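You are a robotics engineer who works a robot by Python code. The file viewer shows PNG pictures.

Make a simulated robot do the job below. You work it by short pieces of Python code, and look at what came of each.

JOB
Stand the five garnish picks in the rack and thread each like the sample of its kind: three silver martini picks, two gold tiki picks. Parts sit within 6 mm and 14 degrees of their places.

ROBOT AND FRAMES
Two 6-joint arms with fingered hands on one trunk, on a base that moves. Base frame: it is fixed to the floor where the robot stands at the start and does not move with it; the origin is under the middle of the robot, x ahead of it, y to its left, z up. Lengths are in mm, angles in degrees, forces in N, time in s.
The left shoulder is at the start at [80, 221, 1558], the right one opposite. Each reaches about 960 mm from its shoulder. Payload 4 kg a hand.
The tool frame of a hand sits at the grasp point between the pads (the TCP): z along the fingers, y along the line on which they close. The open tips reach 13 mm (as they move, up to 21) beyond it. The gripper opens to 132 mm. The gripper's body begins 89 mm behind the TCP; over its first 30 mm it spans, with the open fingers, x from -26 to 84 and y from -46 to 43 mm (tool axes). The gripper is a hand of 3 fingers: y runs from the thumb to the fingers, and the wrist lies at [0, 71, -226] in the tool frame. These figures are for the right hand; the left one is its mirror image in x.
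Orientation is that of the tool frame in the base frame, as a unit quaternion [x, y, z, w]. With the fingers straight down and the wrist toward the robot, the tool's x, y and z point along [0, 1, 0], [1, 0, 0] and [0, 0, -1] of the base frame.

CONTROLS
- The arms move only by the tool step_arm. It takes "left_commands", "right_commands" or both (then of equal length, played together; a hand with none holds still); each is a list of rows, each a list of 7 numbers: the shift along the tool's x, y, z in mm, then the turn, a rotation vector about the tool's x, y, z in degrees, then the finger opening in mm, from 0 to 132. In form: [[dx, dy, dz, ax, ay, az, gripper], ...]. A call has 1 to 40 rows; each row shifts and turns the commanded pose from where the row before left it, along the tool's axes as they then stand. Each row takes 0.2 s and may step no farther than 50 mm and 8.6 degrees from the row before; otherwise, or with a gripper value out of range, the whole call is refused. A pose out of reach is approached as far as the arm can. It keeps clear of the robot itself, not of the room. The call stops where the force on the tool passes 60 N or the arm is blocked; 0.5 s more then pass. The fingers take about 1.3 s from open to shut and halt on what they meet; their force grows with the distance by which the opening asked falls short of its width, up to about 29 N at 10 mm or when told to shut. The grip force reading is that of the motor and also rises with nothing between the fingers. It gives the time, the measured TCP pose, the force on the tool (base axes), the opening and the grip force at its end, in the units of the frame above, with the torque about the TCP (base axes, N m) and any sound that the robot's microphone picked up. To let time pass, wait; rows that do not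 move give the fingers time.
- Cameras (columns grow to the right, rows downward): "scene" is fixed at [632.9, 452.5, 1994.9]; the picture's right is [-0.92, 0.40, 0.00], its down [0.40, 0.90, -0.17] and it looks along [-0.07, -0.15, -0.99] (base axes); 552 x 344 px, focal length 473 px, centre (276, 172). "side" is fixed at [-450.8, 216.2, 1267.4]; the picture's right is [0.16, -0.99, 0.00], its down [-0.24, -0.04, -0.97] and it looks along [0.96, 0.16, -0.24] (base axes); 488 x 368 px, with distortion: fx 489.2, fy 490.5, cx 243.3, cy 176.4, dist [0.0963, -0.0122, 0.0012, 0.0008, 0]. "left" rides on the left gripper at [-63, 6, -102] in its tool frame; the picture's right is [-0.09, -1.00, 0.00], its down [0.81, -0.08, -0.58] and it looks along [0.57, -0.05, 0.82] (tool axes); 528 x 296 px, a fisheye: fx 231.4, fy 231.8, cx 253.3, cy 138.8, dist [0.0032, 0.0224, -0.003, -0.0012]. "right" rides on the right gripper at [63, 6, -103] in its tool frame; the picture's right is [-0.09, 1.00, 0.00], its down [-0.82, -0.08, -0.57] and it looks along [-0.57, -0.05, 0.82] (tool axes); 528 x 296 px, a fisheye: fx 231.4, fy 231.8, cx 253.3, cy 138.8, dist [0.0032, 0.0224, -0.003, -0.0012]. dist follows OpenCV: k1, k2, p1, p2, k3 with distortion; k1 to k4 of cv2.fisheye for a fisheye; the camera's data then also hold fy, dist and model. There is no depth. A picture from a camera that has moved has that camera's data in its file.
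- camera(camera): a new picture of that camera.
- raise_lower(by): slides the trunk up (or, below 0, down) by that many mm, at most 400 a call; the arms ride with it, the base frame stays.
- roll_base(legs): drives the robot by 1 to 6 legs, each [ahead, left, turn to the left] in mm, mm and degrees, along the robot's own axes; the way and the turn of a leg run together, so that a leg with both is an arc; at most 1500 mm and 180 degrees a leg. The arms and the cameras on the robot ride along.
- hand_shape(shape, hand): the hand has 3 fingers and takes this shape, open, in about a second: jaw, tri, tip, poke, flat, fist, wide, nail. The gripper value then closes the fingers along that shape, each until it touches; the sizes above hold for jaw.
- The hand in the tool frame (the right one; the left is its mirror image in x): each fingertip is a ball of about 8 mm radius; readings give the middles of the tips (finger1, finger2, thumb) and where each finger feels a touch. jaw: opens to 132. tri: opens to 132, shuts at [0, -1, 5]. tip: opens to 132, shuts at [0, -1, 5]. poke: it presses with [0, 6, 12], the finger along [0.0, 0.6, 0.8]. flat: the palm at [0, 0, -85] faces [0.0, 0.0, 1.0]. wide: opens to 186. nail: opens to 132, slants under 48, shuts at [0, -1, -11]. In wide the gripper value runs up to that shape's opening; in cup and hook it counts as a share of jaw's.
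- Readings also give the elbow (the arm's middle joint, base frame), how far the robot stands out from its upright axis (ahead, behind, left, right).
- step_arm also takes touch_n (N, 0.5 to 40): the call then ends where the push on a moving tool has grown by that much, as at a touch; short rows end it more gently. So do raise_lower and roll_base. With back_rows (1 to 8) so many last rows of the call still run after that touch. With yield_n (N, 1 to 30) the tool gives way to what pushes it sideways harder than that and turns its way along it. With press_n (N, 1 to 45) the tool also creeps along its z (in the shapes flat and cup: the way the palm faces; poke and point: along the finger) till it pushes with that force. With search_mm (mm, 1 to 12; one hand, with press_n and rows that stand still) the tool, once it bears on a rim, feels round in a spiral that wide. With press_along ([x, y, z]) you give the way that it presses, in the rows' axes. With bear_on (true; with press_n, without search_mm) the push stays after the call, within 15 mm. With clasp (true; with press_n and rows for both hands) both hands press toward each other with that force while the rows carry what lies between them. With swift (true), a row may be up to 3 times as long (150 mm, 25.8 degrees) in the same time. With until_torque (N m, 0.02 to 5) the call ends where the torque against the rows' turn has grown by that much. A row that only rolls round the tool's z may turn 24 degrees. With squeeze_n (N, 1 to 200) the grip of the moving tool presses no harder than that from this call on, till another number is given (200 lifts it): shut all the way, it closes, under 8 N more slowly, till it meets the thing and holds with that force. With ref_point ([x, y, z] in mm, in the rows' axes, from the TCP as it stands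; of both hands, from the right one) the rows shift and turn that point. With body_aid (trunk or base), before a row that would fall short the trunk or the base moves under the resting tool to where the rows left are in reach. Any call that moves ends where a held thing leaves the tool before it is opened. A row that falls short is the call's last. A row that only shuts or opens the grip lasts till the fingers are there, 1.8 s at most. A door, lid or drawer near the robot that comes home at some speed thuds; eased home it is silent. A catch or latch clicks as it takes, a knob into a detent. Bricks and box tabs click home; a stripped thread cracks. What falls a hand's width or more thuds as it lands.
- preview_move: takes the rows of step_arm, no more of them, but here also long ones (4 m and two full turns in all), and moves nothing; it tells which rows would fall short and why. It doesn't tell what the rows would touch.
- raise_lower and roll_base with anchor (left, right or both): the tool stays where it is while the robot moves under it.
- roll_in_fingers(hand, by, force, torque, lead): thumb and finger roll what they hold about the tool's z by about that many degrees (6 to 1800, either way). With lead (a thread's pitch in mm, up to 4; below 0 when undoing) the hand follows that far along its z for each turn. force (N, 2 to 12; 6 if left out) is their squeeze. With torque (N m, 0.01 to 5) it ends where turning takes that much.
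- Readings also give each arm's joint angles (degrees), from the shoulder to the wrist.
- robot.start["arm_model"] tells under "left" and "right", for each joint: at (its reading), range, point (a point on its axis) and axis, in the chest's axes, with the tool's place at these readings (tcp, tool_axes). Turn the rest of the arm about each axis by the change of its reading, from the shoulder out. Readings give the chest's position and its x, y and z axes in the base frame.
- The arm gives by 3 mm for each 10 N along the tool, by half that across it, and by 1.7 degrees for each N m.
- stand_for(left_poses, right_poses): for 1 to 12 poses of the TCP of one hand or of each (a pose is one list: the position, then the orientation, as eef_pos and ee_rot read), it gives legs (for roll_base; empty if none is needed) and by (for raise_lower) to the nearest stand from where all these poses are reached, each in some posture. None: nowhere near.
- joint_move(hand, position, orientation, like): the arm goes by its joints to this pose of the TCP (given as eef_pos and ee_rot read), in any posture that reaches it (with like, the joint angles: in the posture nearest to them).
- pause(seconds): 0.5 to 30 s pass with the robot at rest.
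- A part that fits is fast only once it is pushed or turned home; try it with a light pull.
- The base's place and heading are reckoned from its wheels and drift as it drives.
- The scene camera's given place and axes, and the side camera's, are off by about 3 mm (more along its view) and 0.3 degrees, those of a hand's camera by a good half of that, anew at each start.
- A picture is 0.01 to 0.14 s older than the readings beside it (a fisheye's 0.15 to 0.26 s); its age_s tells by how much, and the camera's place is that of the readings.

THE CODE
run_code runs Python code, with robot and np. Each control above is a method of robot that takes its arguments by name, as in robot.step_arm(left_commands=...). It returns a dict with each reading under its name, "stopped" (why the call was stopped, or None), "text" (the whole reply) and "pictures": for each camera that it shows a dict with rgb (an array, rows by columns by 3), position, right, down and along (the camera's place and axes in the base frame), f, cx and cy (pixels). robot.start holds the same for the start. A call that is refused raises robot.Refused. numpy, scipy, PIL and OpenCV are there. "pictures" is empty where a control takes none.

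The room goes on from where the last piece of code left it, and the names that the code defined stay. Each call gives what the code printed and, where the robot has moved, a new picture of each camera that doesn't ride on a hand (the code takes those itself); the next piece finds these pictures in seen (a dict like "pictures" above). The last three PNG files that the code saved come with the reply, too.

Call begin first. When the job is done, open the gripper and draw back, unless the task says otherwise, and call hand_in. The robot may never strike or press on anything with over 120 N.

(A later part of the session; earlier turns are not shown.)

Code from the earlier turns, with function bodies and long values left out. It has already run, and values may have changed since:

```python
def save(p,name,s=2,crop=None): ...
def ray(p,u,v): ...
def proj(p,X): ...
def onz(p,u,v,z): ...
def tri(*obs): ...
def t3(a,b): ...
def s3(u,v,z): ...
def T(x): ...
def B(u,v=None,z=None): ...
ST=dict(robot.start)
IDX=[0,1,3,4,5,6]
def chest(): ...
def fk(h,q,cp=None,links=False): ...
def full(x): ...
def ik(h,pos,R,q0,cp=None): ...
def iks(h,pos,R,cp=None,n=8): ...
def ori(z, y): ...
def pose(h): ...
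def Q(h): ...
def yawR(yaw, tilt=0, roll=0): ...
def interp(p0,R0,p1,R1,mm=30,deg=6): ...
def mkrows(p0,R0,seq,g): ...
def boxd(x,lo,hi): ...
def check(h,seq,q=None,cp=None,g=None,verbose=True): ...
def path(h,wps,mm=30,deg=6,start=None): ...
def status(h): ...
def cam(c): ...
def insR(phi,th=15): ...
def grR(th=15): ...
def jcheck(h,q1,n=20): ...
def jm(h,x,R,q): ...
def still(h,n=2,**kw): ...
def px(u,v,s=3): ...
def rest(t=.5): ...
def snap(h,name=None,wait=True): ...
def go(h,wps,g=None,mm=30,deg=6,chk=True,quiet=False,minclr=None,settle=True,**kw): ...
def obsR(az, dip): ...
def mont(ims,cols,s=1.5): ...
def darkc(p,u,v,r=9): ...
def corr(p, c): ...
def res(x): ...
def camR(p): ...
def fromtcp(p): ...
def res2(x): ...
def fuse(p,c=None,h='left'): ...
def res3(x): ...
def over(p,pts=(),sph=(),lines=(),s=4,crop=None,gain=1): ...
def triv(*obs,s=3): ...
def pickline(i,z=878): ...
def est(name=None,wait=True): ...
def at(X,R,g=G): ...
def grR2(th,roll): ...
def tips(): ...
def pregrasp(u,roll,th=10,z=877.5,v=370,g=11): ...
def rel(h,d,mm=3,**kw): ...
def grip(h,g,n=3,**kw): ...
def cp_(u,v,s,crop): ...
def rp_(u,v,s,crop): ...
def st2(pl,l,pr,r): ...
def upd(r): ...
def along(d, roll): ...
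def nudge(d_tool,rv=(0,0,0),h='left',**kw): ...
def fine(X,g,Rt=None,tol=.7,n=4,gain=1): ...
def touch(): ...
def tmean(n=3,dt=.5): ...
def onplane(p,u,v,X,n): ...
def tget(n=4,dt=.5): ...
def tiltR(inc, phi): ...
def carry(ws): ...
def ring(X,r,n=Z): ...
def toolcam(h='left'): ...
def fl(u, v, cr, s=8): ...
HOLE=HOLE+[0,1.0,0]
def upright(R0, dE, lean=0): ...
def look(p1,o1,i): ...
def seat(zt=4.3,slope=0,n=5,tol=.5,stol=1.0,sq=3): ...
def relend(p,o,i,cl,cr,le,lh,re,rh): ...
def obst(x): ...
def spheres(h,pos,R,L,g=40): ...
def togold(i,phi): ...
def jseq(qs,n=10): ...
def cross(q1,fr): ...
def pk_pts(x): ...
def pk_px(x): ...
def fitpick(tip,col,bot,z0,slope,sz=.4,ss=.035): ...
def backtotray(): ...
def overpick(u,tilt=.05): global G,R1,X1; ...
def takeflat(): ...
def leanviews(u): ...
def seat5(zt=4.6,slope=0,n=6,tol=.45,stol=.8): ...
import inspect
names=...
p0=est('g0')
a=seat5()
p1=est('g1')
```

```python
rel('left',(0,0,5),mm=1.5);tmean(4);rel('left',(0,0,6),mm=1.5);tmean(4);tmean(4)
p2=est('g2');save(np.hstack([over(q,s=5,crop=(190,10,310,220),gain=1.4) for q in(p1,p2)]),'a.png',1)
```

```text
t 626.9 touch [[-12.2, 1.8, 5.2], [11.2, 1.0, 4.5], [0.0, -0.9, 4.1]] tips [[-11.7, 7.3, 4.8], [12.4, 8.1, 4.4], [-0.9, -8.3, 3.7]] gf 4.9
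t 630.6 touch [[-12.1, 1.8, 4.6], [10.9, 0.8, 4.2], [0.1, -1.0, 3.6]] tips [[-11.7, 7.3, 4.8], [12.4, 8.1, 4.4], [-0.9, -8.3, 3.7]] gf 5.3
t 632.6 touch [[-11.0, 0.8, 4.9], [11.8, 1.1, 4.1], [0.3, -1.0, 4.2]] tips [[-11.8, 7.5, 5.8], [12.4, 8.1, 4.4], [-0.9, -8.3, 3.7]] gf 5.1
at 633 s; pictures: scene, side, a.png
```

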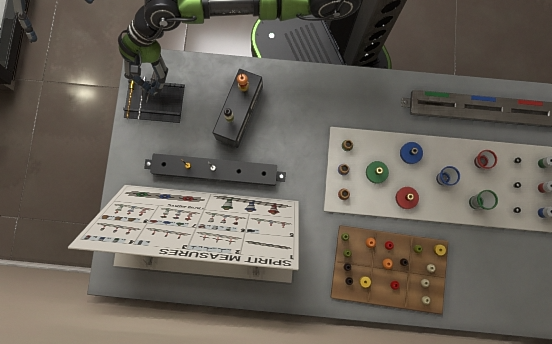

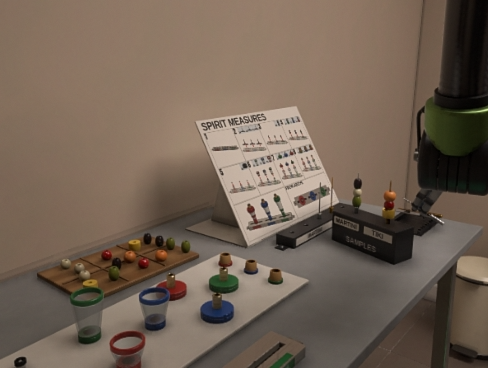

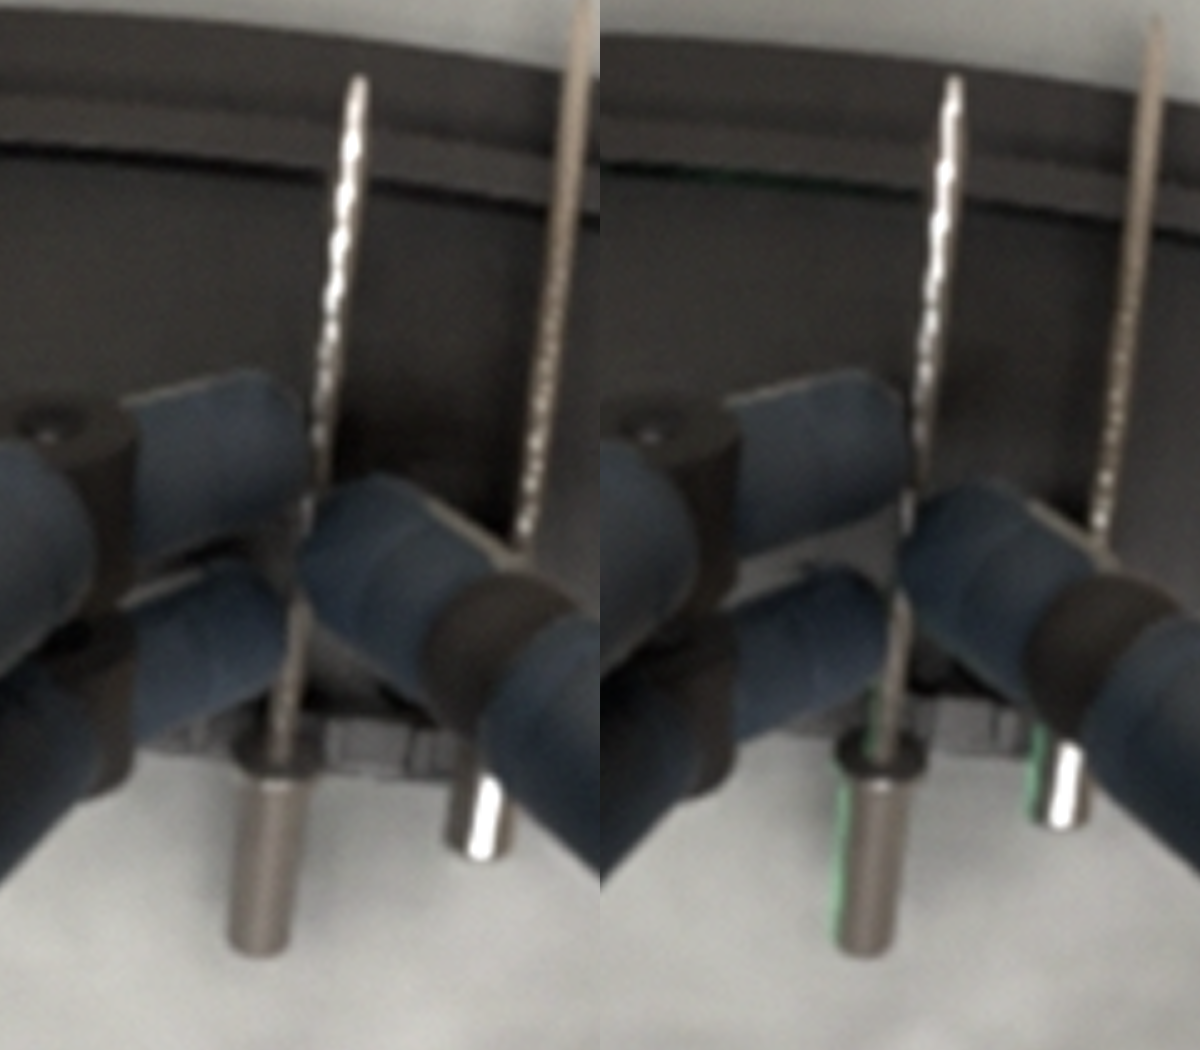

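```python
ws=[((672,345,935),None),((630,400,975),tiltR(38,70)),((635,485,1020),tiltR(48,40)),((610,545,1050),tiltR(70,22)),((470,548,1050),tiltR(80,22)),((390,535,1020),tiltR(87,45)),((382,526,985),tiltR(88,62))]
e,best,qe=check('left',path('left',ws))
for inc in(88,82,76):
  for phi in(25,35,45,55,65):
    X=HOLE[1]+[0,0,52];R=tiltR(inc,phi)
    e,best,q=check('left',path('left',[(X+[0,0,40],R),(X,R)],start=fk('left',qe)),q=qe,verbose=False)
    print(inc,phi,round(e,1),{k:int(v) for k,v in best.items() if v<25},q[IDX].round(0))
```

```text
ikerr 0.0 {'table': 56, 'wall': 261, 'sign': 86, 'box': 65, 'smp': 58, 'mat': 70, 'picks': 48, 'tray': 34, 'rack': 78} 
 qend [ 56. -23.  97.  96. -64. -16.] min [ -17.  -23.   92.  -16. -102.  -16.] max [ 64.   6. 109.  96. -51. 164.] maxstep 11.0
88 25 0.0 {'box': 19, 'mat': 3} [  59.    0.   67.   84. -101.  -22.]
88 35 0.0 {'box': 9, 'mat': 5} [ 57.  -6.  74.  88. -90. -21.]
88 45 0.0 {'box': 1, 'mat': 11} [ 53. -11.  79.  94. -77. -21.]
88 55 0.0 {'box': -1} [ 47. -15.  82. 101. -62. -24.]
88 65 0.0 {'box': 0, 'smp': 12} [ 37. -18.  84. 113. -46. -31.]
82 25 0.0 {'box': 21} [  59.   -1.   73.   80. -100.  -14.]
82 35 0.0 {'box': 12} [ 57.  -7.  80.  84. -89. -13.]
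82 45 0.0 {'box': 5} [ 53. -13.  84.  88. -76. -12.]
82 55 0.0 {'box': 3} [ 46. -17.  88.  94. -60. -13.]
82 65 0.0 {'box': 5, 'smp': 12} [ 37. -20.  90. 103. -43. -18.]
76 25 0.0 {'box': 22} [  58.   -2.   79.   76. -100.   -7.]
76 35 0.0 {'box': 14} [ 56.  -8.  85.  79. -88.  -4.]
76 45 0.0 {'box': 9} [ 52. -14.  89.  83. -75.  -3.]
76 55 0.0 {'box': 7} [ 46. -18.  93.  86. -59.  -2.]
76 65 0.0 {'box': 9, 'smp': 11} [ 37. -20.  95.  92. -41.  -3.]
at 633 s; pictures: none, as the robot has not moved
```

```python
ws=[((672,345,935),None),((630,400,975),tiltR(38,70)),((635,485,1020),tiltR(48,40)),((610,545,1050),tiltR(70,22)),((470,548,1052),tiltR(80,22)),((443,530,1030),tiltR(85,25)),((443,527,975),tiltR(85,25))]
e,best,qe=check('left',path('left',ws+[((443,527,934),None)]))
carry(ws)
p=est('g');save(over(p,s=5,crop=(170,10,350,250),gain=1.6),'a.png',1);status('left')
```

```text
ikerr 0.0 {'table': 40, 'wall': 261, 'sign': 46, 'box': 18, 'smp': 44, 'mat': 12, 'picks': 39, 'tray': 34, 'rack': 27} 
 qend [  59.   -0.   69.   82. -101.  -19.] min [ -17.   -5.   69.  -16. -103.  -19.] max [ 59.   6. 109.  85. -51. 164.] maxstep 11.0
[671.79 345.31 935.4 ] [4.9 4.8 4. ]
[629.68 400.65 974.2 ] [5.2 5.2 3.8]
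[ 635.2   485.16 1019.2 ] [4.6 5.4 4.2]
[ 610.59  545.82 1050.5 ] [5.  5.3 3.9]
[ 469.64  544.95 1051.3 ] [5.2 4.  3.8]
[ 442.62  530.37 1030.4 ] [4.9 4.6 4.9]
[442.54 526.79 974.2 ] [5.2 4.2 3.8]
left T [442.84 527.96 973.63] z [0.901, 0.424, -0.088] y [-0.426, 0.905, 0.002] F [-0.18 -0.1   0.2 ] w 0.0 gf 5.0 q [  59.   -4.   81.   83. -102.  -11.] t 660.9
at 661 s; pictures: scene, side, a.png
```

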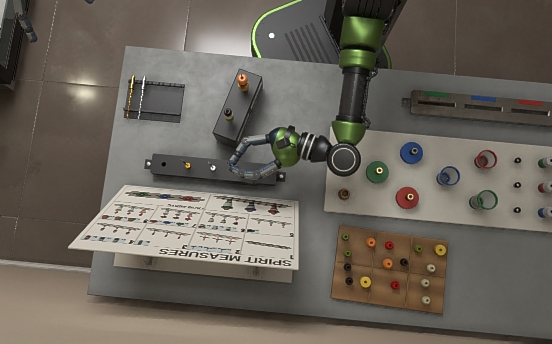

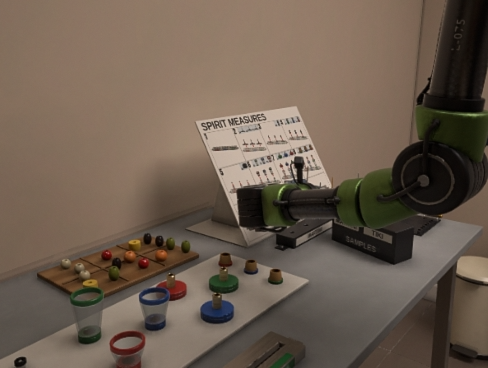

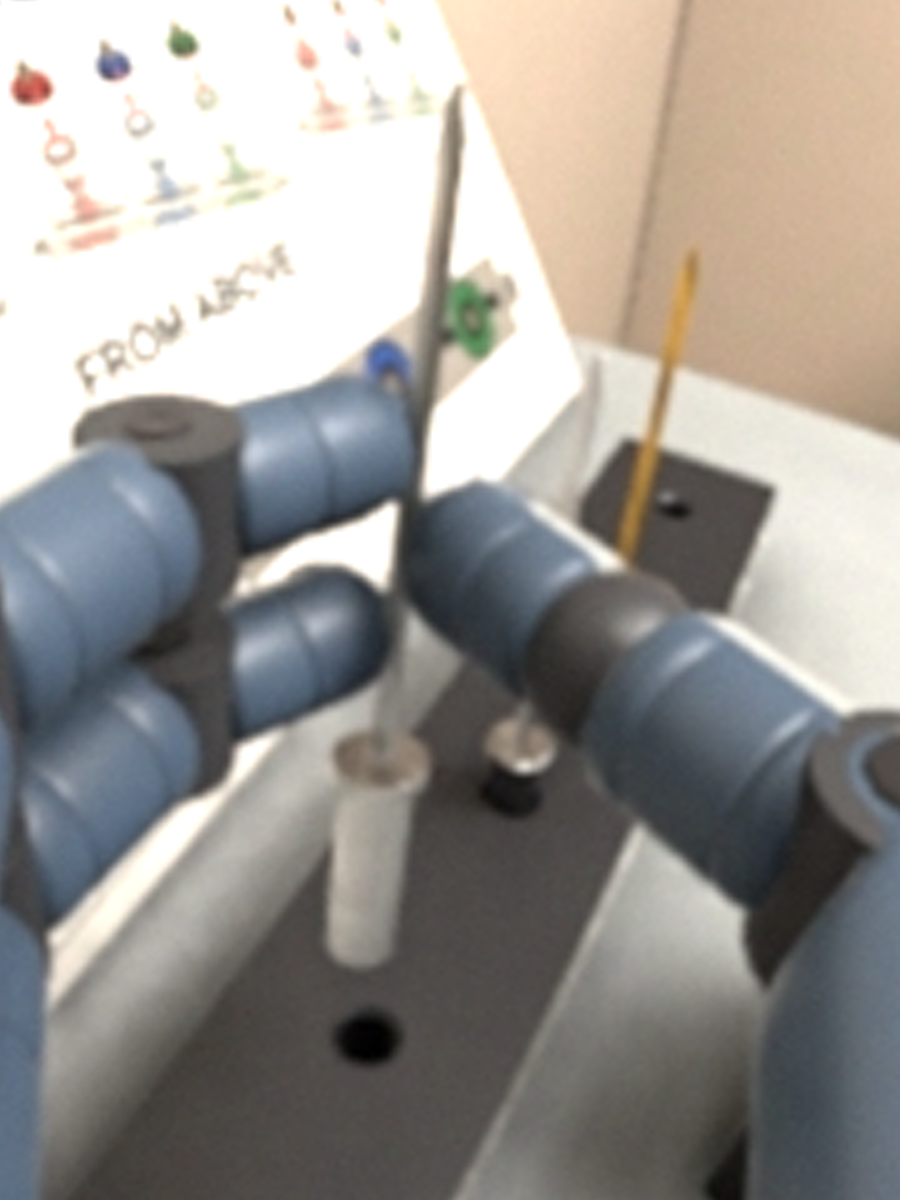

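```python
go('right',[((760,230,1050),obsR(135,58)),((585,350,1030),obsR(146,60))],minclr=10)
# end of the pick sits 62 mm along tool x
E=np.array([62,0.3,4.6])
R2=tiltR(85,25)
go('left',[(at(HOLE[1]+[0,0,6],R2,E),R2)],mm=5,quiet=True);tmean(2)
p=est('g');o=snap('right','o');cl,cr=look(p,o,1);print(cl,cr);t,Rr=p['tcp'];print(T(t+Rr@E)-HOLE[1])
save(o['rgb'][::-1,::-1],'b.png',2)
```

```text
right T [ 583.2   349.73 1029.5 ] z [-0.415, 0.282, -0.865] y [-0.556, -0.831, -0.004] F [-0.21 -0.46  0.3 ] w 132.0 gf 0.2 q [ -35.   22.   87. -160.   64.   17.] t 664.4
t 667.2 touch [[-11.3, 0.8, 5.0], [12.2, 0.8, 5.6], [0.0, -1.5, 4.1]] tips [[-11.9, 7.1, 5.7], [11.1, 7.8, 6.8], [-0.9, -8.3, 3.7]] gf 5.2
(206, 156, 276, 228) (196, 97, 240, 142)
[2.2  0.38 6.04]
at 668 s; pictures: scene, side, a.png, b.png
```

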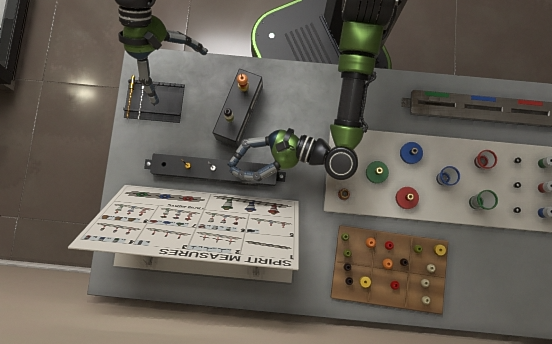

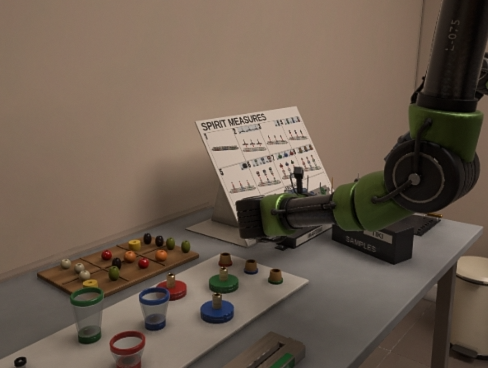

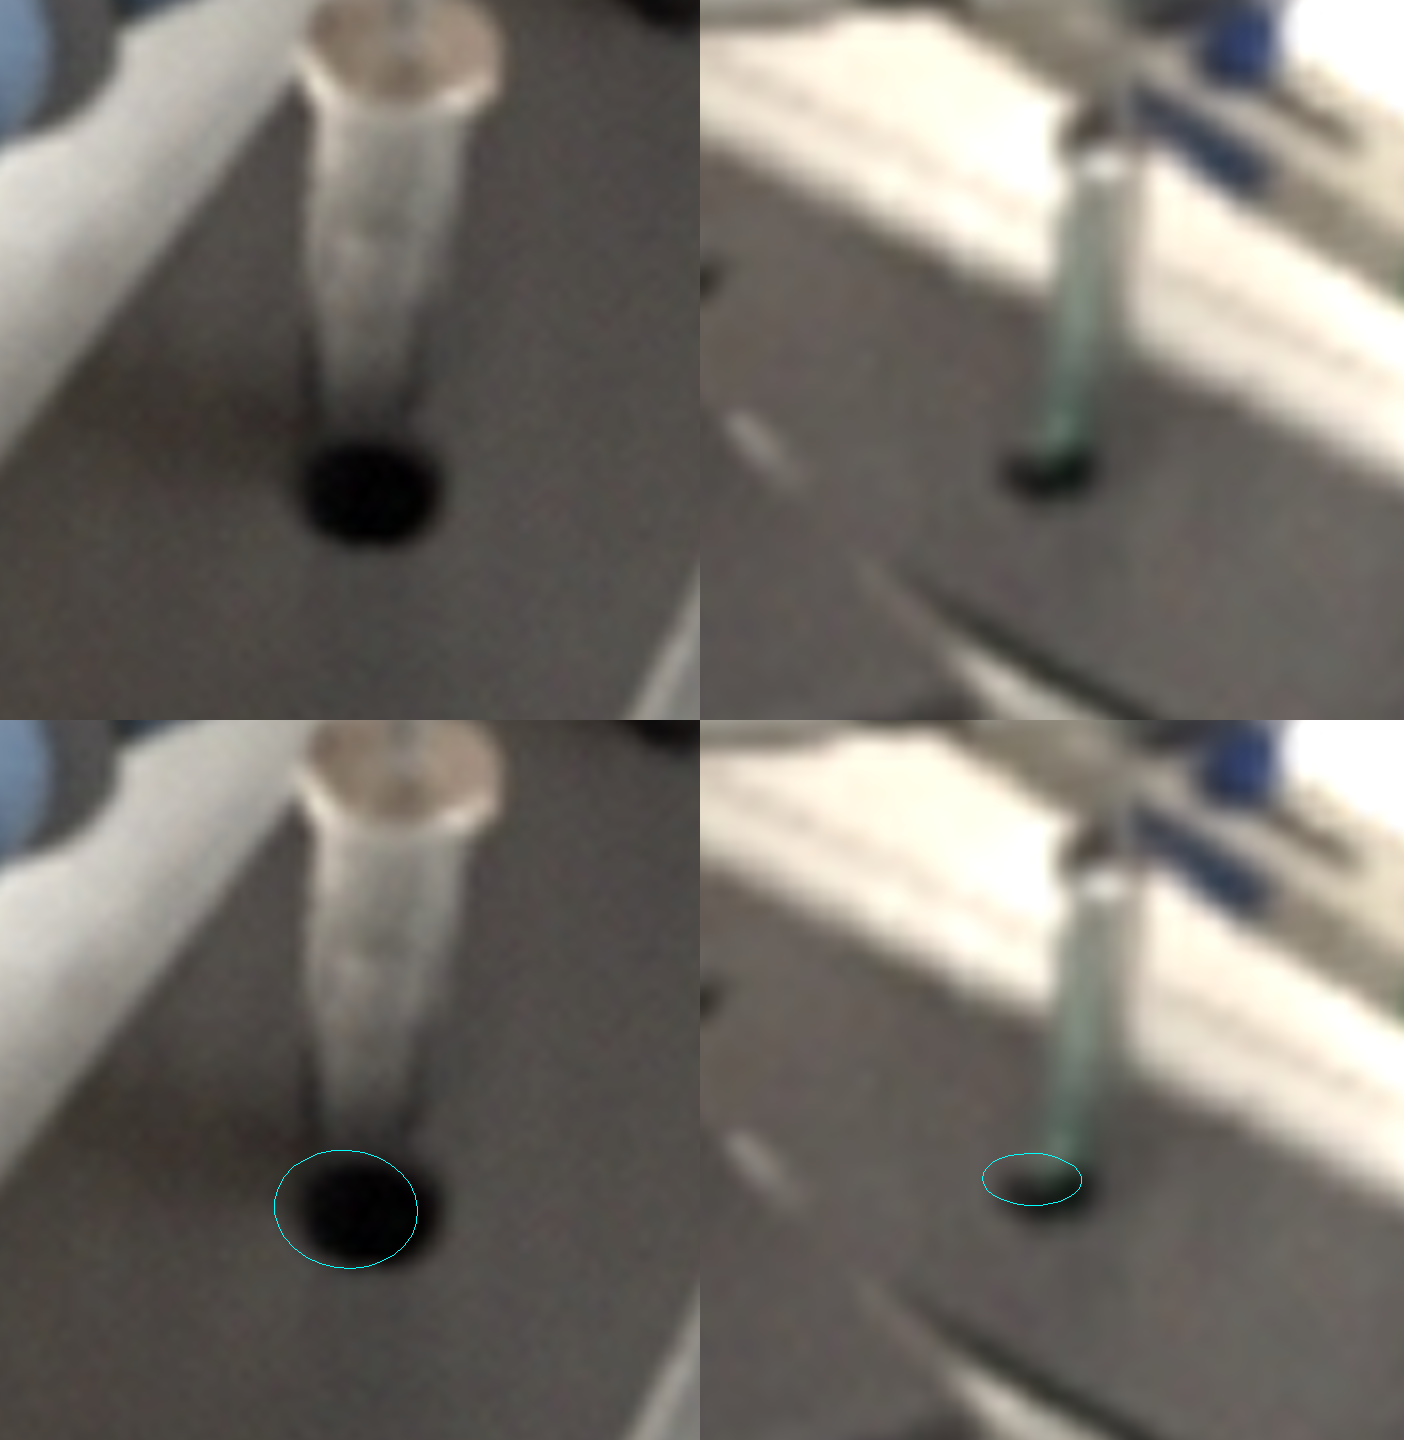

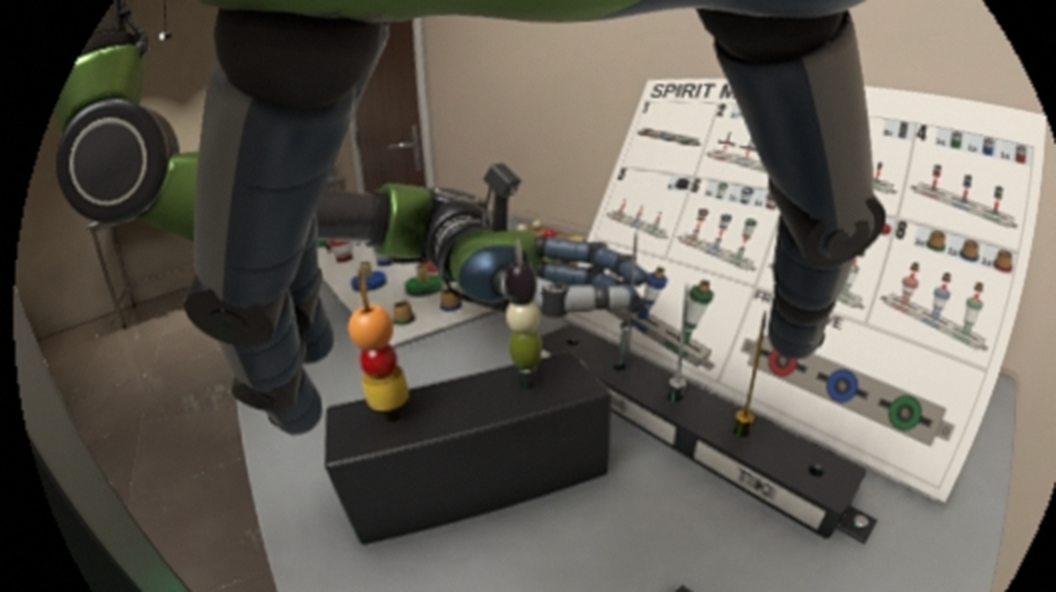

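```python
d=relend(p,o,1,cl,cr,(368,394),(371,492),(1067,442),(1049,473))
print(T(Rr@np.array([1,0,0])))
```

```text
end-hole [2.94 1.28 5.47] [1.55 1.55]
[-0.07 -0.04 -1.  ]
at 668 s; pictures: none, as the robot has not moved
```

```python
nudge(Rr.T@B([-1.8,-1.3,-3]));rest()
p=est('g');o=snap('right','o');cl,cr=look(p,o,1);t,Rr=p['tcp'];print(T(t+Rr@E)-HOLE[1]);tmean(2)
```

```text
[ 0.52 -0.32  2.71]
t 671.4 touch [[-11.9, 2.2, 4.8], [11.2, 1.3, 4.2], [0.0, -2.0, 3.8]] tips [[-12.1, 7.9, 5.4], [11.8, 6.7, 5.6], [-0.9, -8.3, 3.7]] gf 4.8
at 671 s; pictures: scene, side, a.png
```

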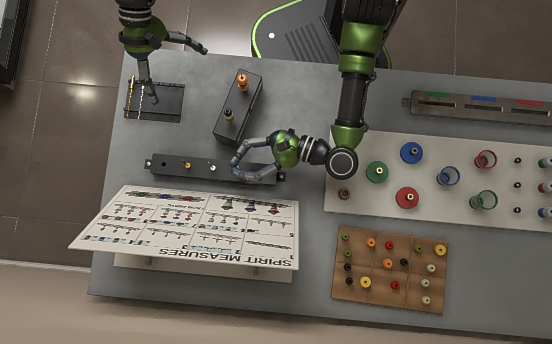

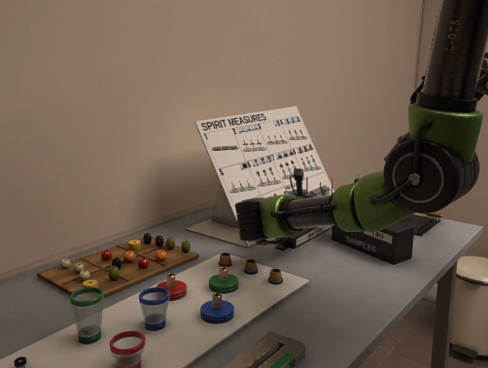

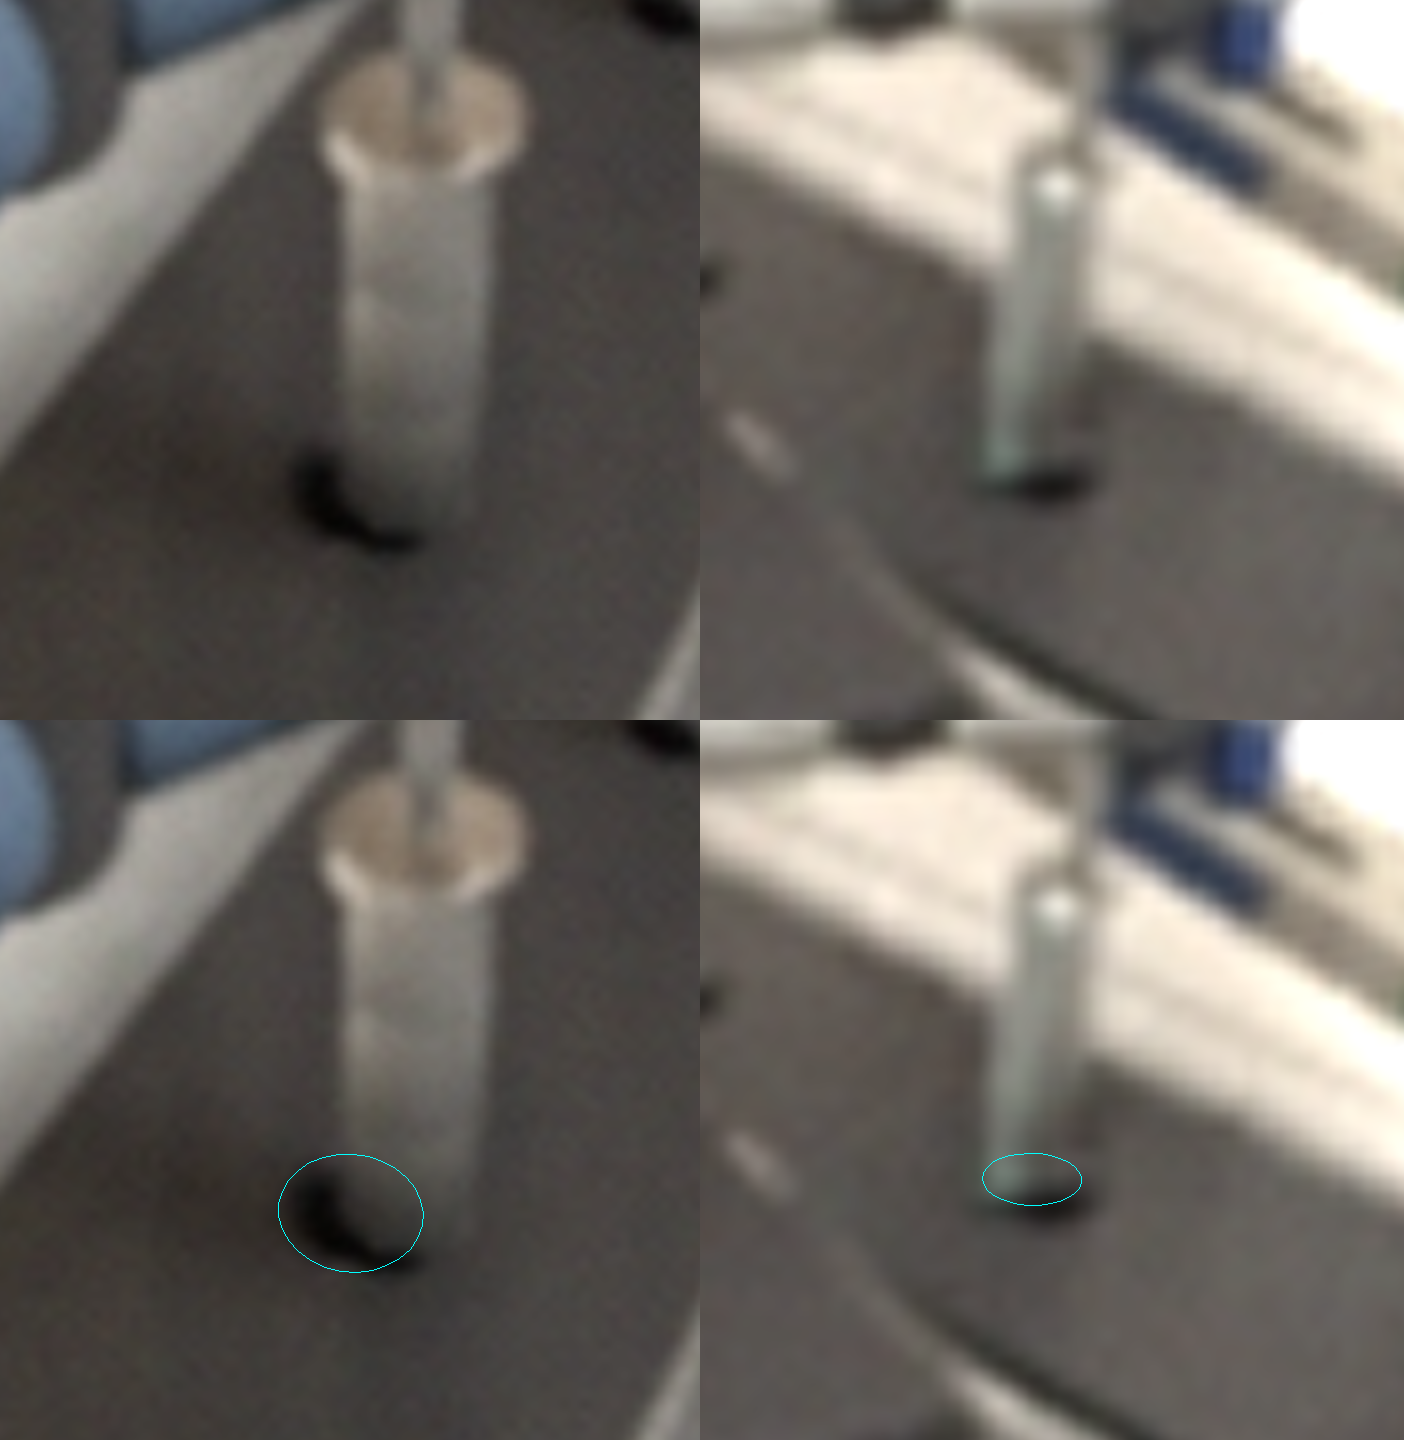

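```python
print(cl,cr)
save(np.hstack([over(q,s=5,crop=(190,10,310,230),gain=1.6) for q in(p2,p)]),'b.png',1)
d=relend(p,o,1,cl,cr,(403,482),(367,495),(1030,462),(1049,475))
```

```text
(206, 151, 276, 223) (196, 97, 240, 142)
end-hole [ 0.13 -2.76  2.98] [0.29 0.29]
at 671 s; pictures: b.png
```

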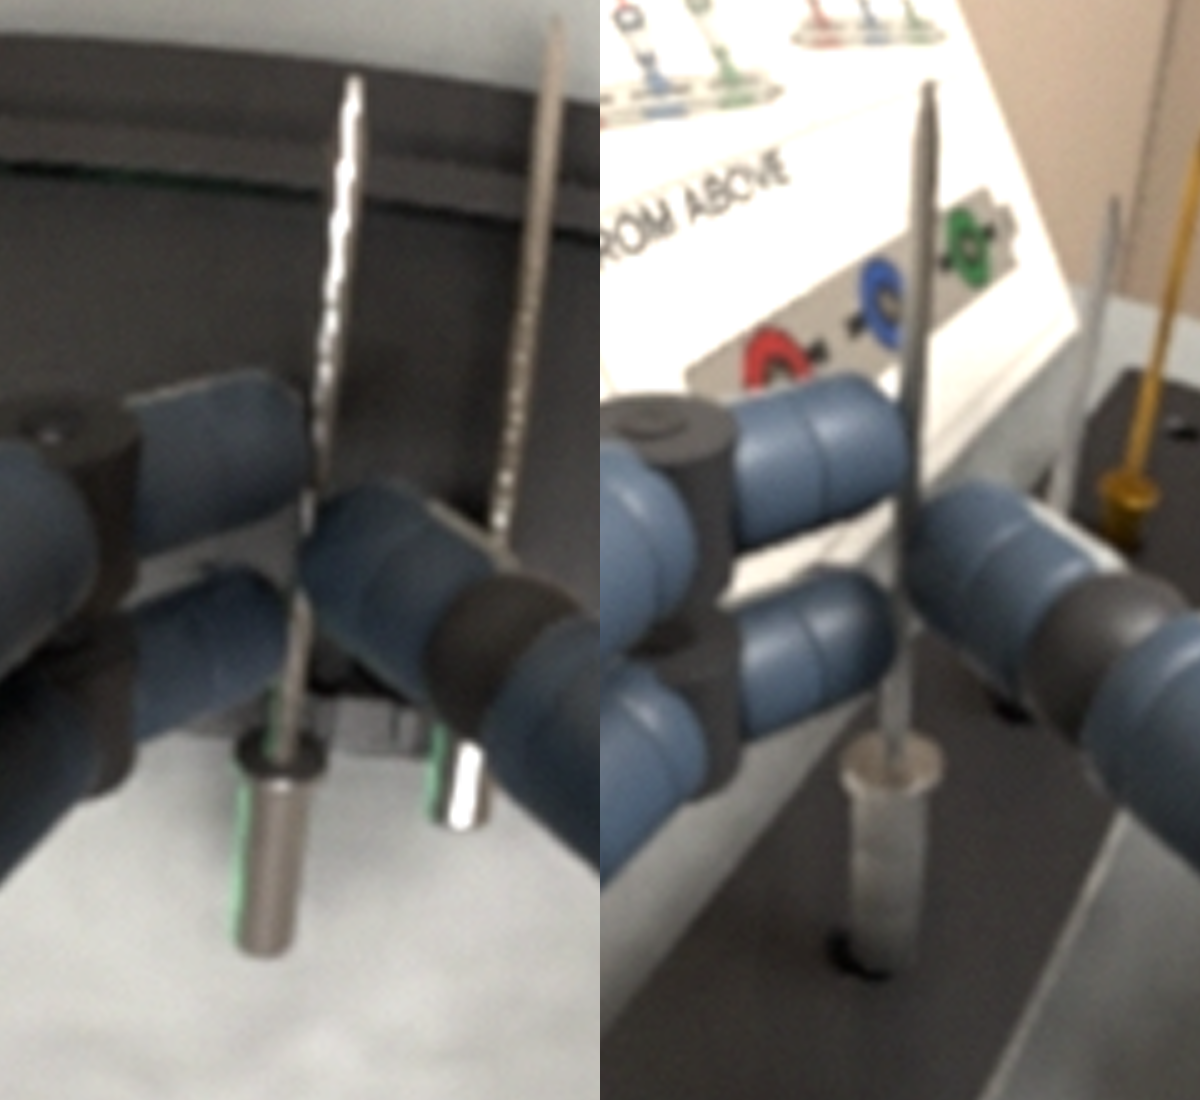

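```python
ps=[]
for i in range(6):
    ps.append(snap('left'));print(ST['left_fingertips'],ST.get('left_touch'))
save(np.hstack([over(q,s=5,crop=(222,10,272,230),gain=1.6) for q in ps]),'a.png',1)
```

```text
[[-11.8, 7.0, 3.9], [11.8, 6.7, 5.6], [-0.9, -8.3, 3.7]] [[-11.4, 1.0, 5.0], [11.9, 0.8, 3.6], [0.0, -2.1, 4.1]]
[[-11.8, 7.0, 3.9], [11.8, 6.7, 5.6], [-0.9, -8.3, 3.7]] [[-10.6, 1.1, 5.5], [12.1, 1.0, 3.5], [0.1, -2.3, 4.1]]
[[-11.9, 7.9, 5.1], [11.8, 6.7, 5.6], [-0.9, -8.3, 3.7]] [[-11.9, 0.9, 5.8], [10.5, 0.6, 4.1], [0.3, -1.3, 3.9]]
[[-11.9, 7.9, 5.1], [11.8, 6.7, 5.6], [-0.9, -8.3, 3.7]] [[-13.1, 1.2, 5.7], [11.0, 1.5, 4.2], [-0.1, -1.3, 4.3]]
[[-11.9, 7.9, 5.1], [11.8, 6.7, 5.6], [-0.9, -8.3, 3.7]] [[-11.7, 1.6, 4.6], [10.9, 0.0, 3.4], [-0.2, -0.8, 4.4]]
[[-11.9, 7.9, 5.1], [11.8, 6.7, 5.6], [-0.9, -8.3, 3.7]] [[-11.8, 0.2, 4.4], [10.9, 0.9, 3.4], [0.2, -1.2, 4.1]]
at 674 s; pictures: scene, side, a.png
```

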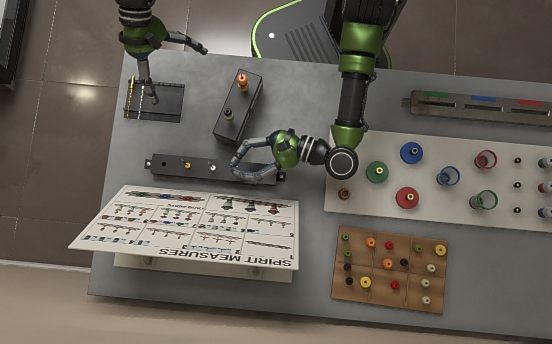

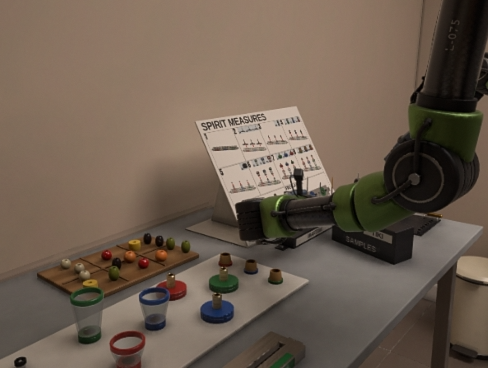

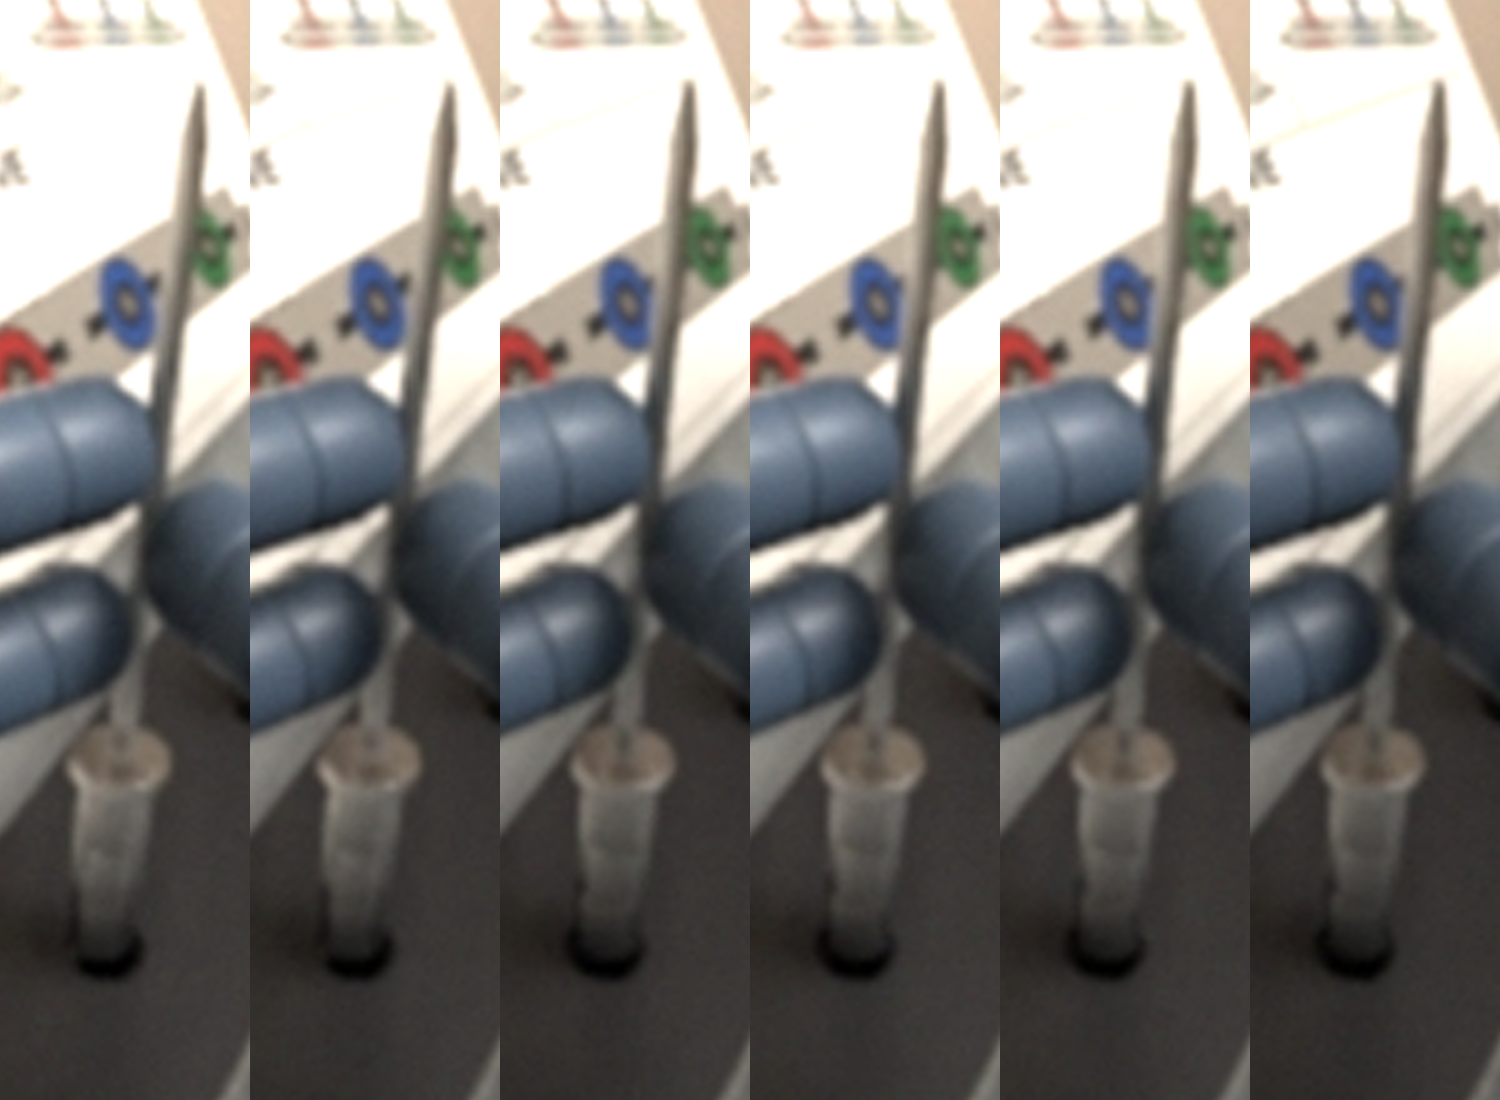

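```python
p=est('g');o=snap('right','o');cl,cr=look(p,o,1);t,Rr=p['tcp'];print(T(t+Rr@E)-HOLE[1])
```

```text
[ 0.48 -0.34  2.71]
at 675 s; pictures: scene, side, a.png
```

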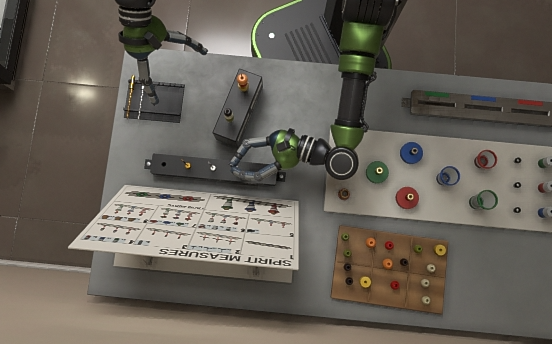

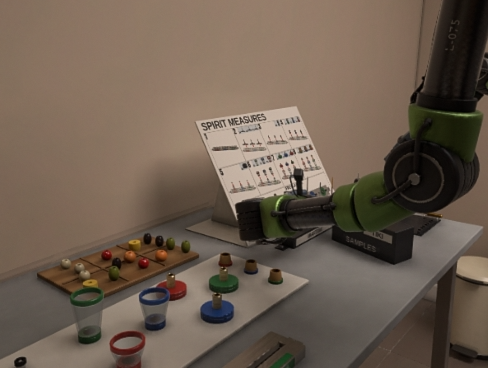

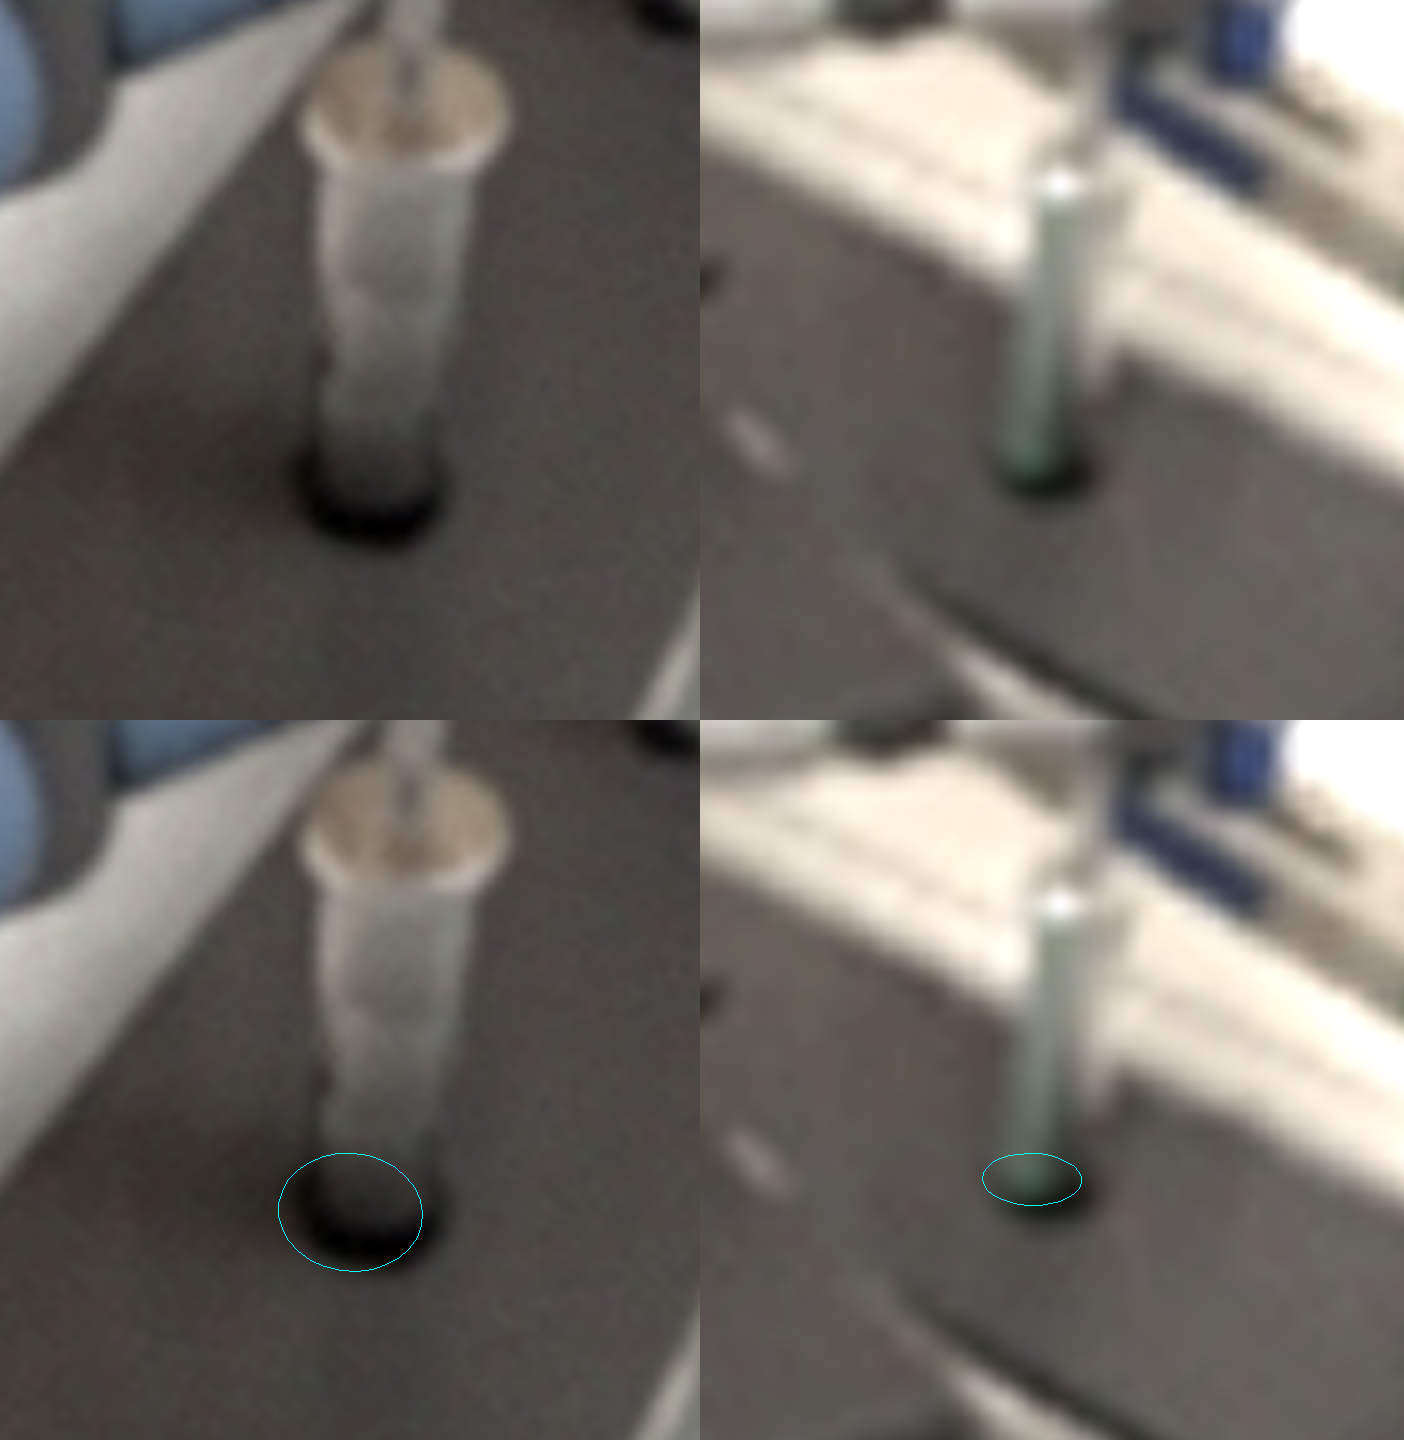

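```python
dv=Rr.T@B([-.3,-.15,-2])
r=upd(robot.step_arm(left_commands=[[*dv*[1,1,1],0,0,0,0]]*0+[[*(Rr.T@B([0,0,-2])),0,0,0,0]]*2+[[*(Rr.T@B([-.12,-.06,-2])),0,0,0,0]]*5,touch_n=1.5));print(r['stopped'])
p=est('g');o=snap('right','o');cl,cr=look(p,o,1);t,Rr=p['tcp'];print(T(t+Rr@E)-HOLE[1]);tmean(2);status('left')
```

```text
None
[ -0.01  -1.08 -11.4 ]
t 679.6 touch [[-11.6, 0.2, 5.6], [11.7, 0.8, 5.0], [-0.6, -1.2, 4.0]] tips [[-11.9, 7.9, 5.1], [12.6, 7.1, 4.9], [-0.9, -8.3, 3.7]] gf 5.1
left T [443.3  525.83 935.4 ] z [0.906, 0.416, -0.082] y [-0.418, 0.908, -0.006] F [-0.15  0.26  0.8 ] w 0.0 gf 5.1 q [  59.   -1.   71.   82. -101.  -18.] t 679.6
at 680 s; pictures: scene, side, a.png
```

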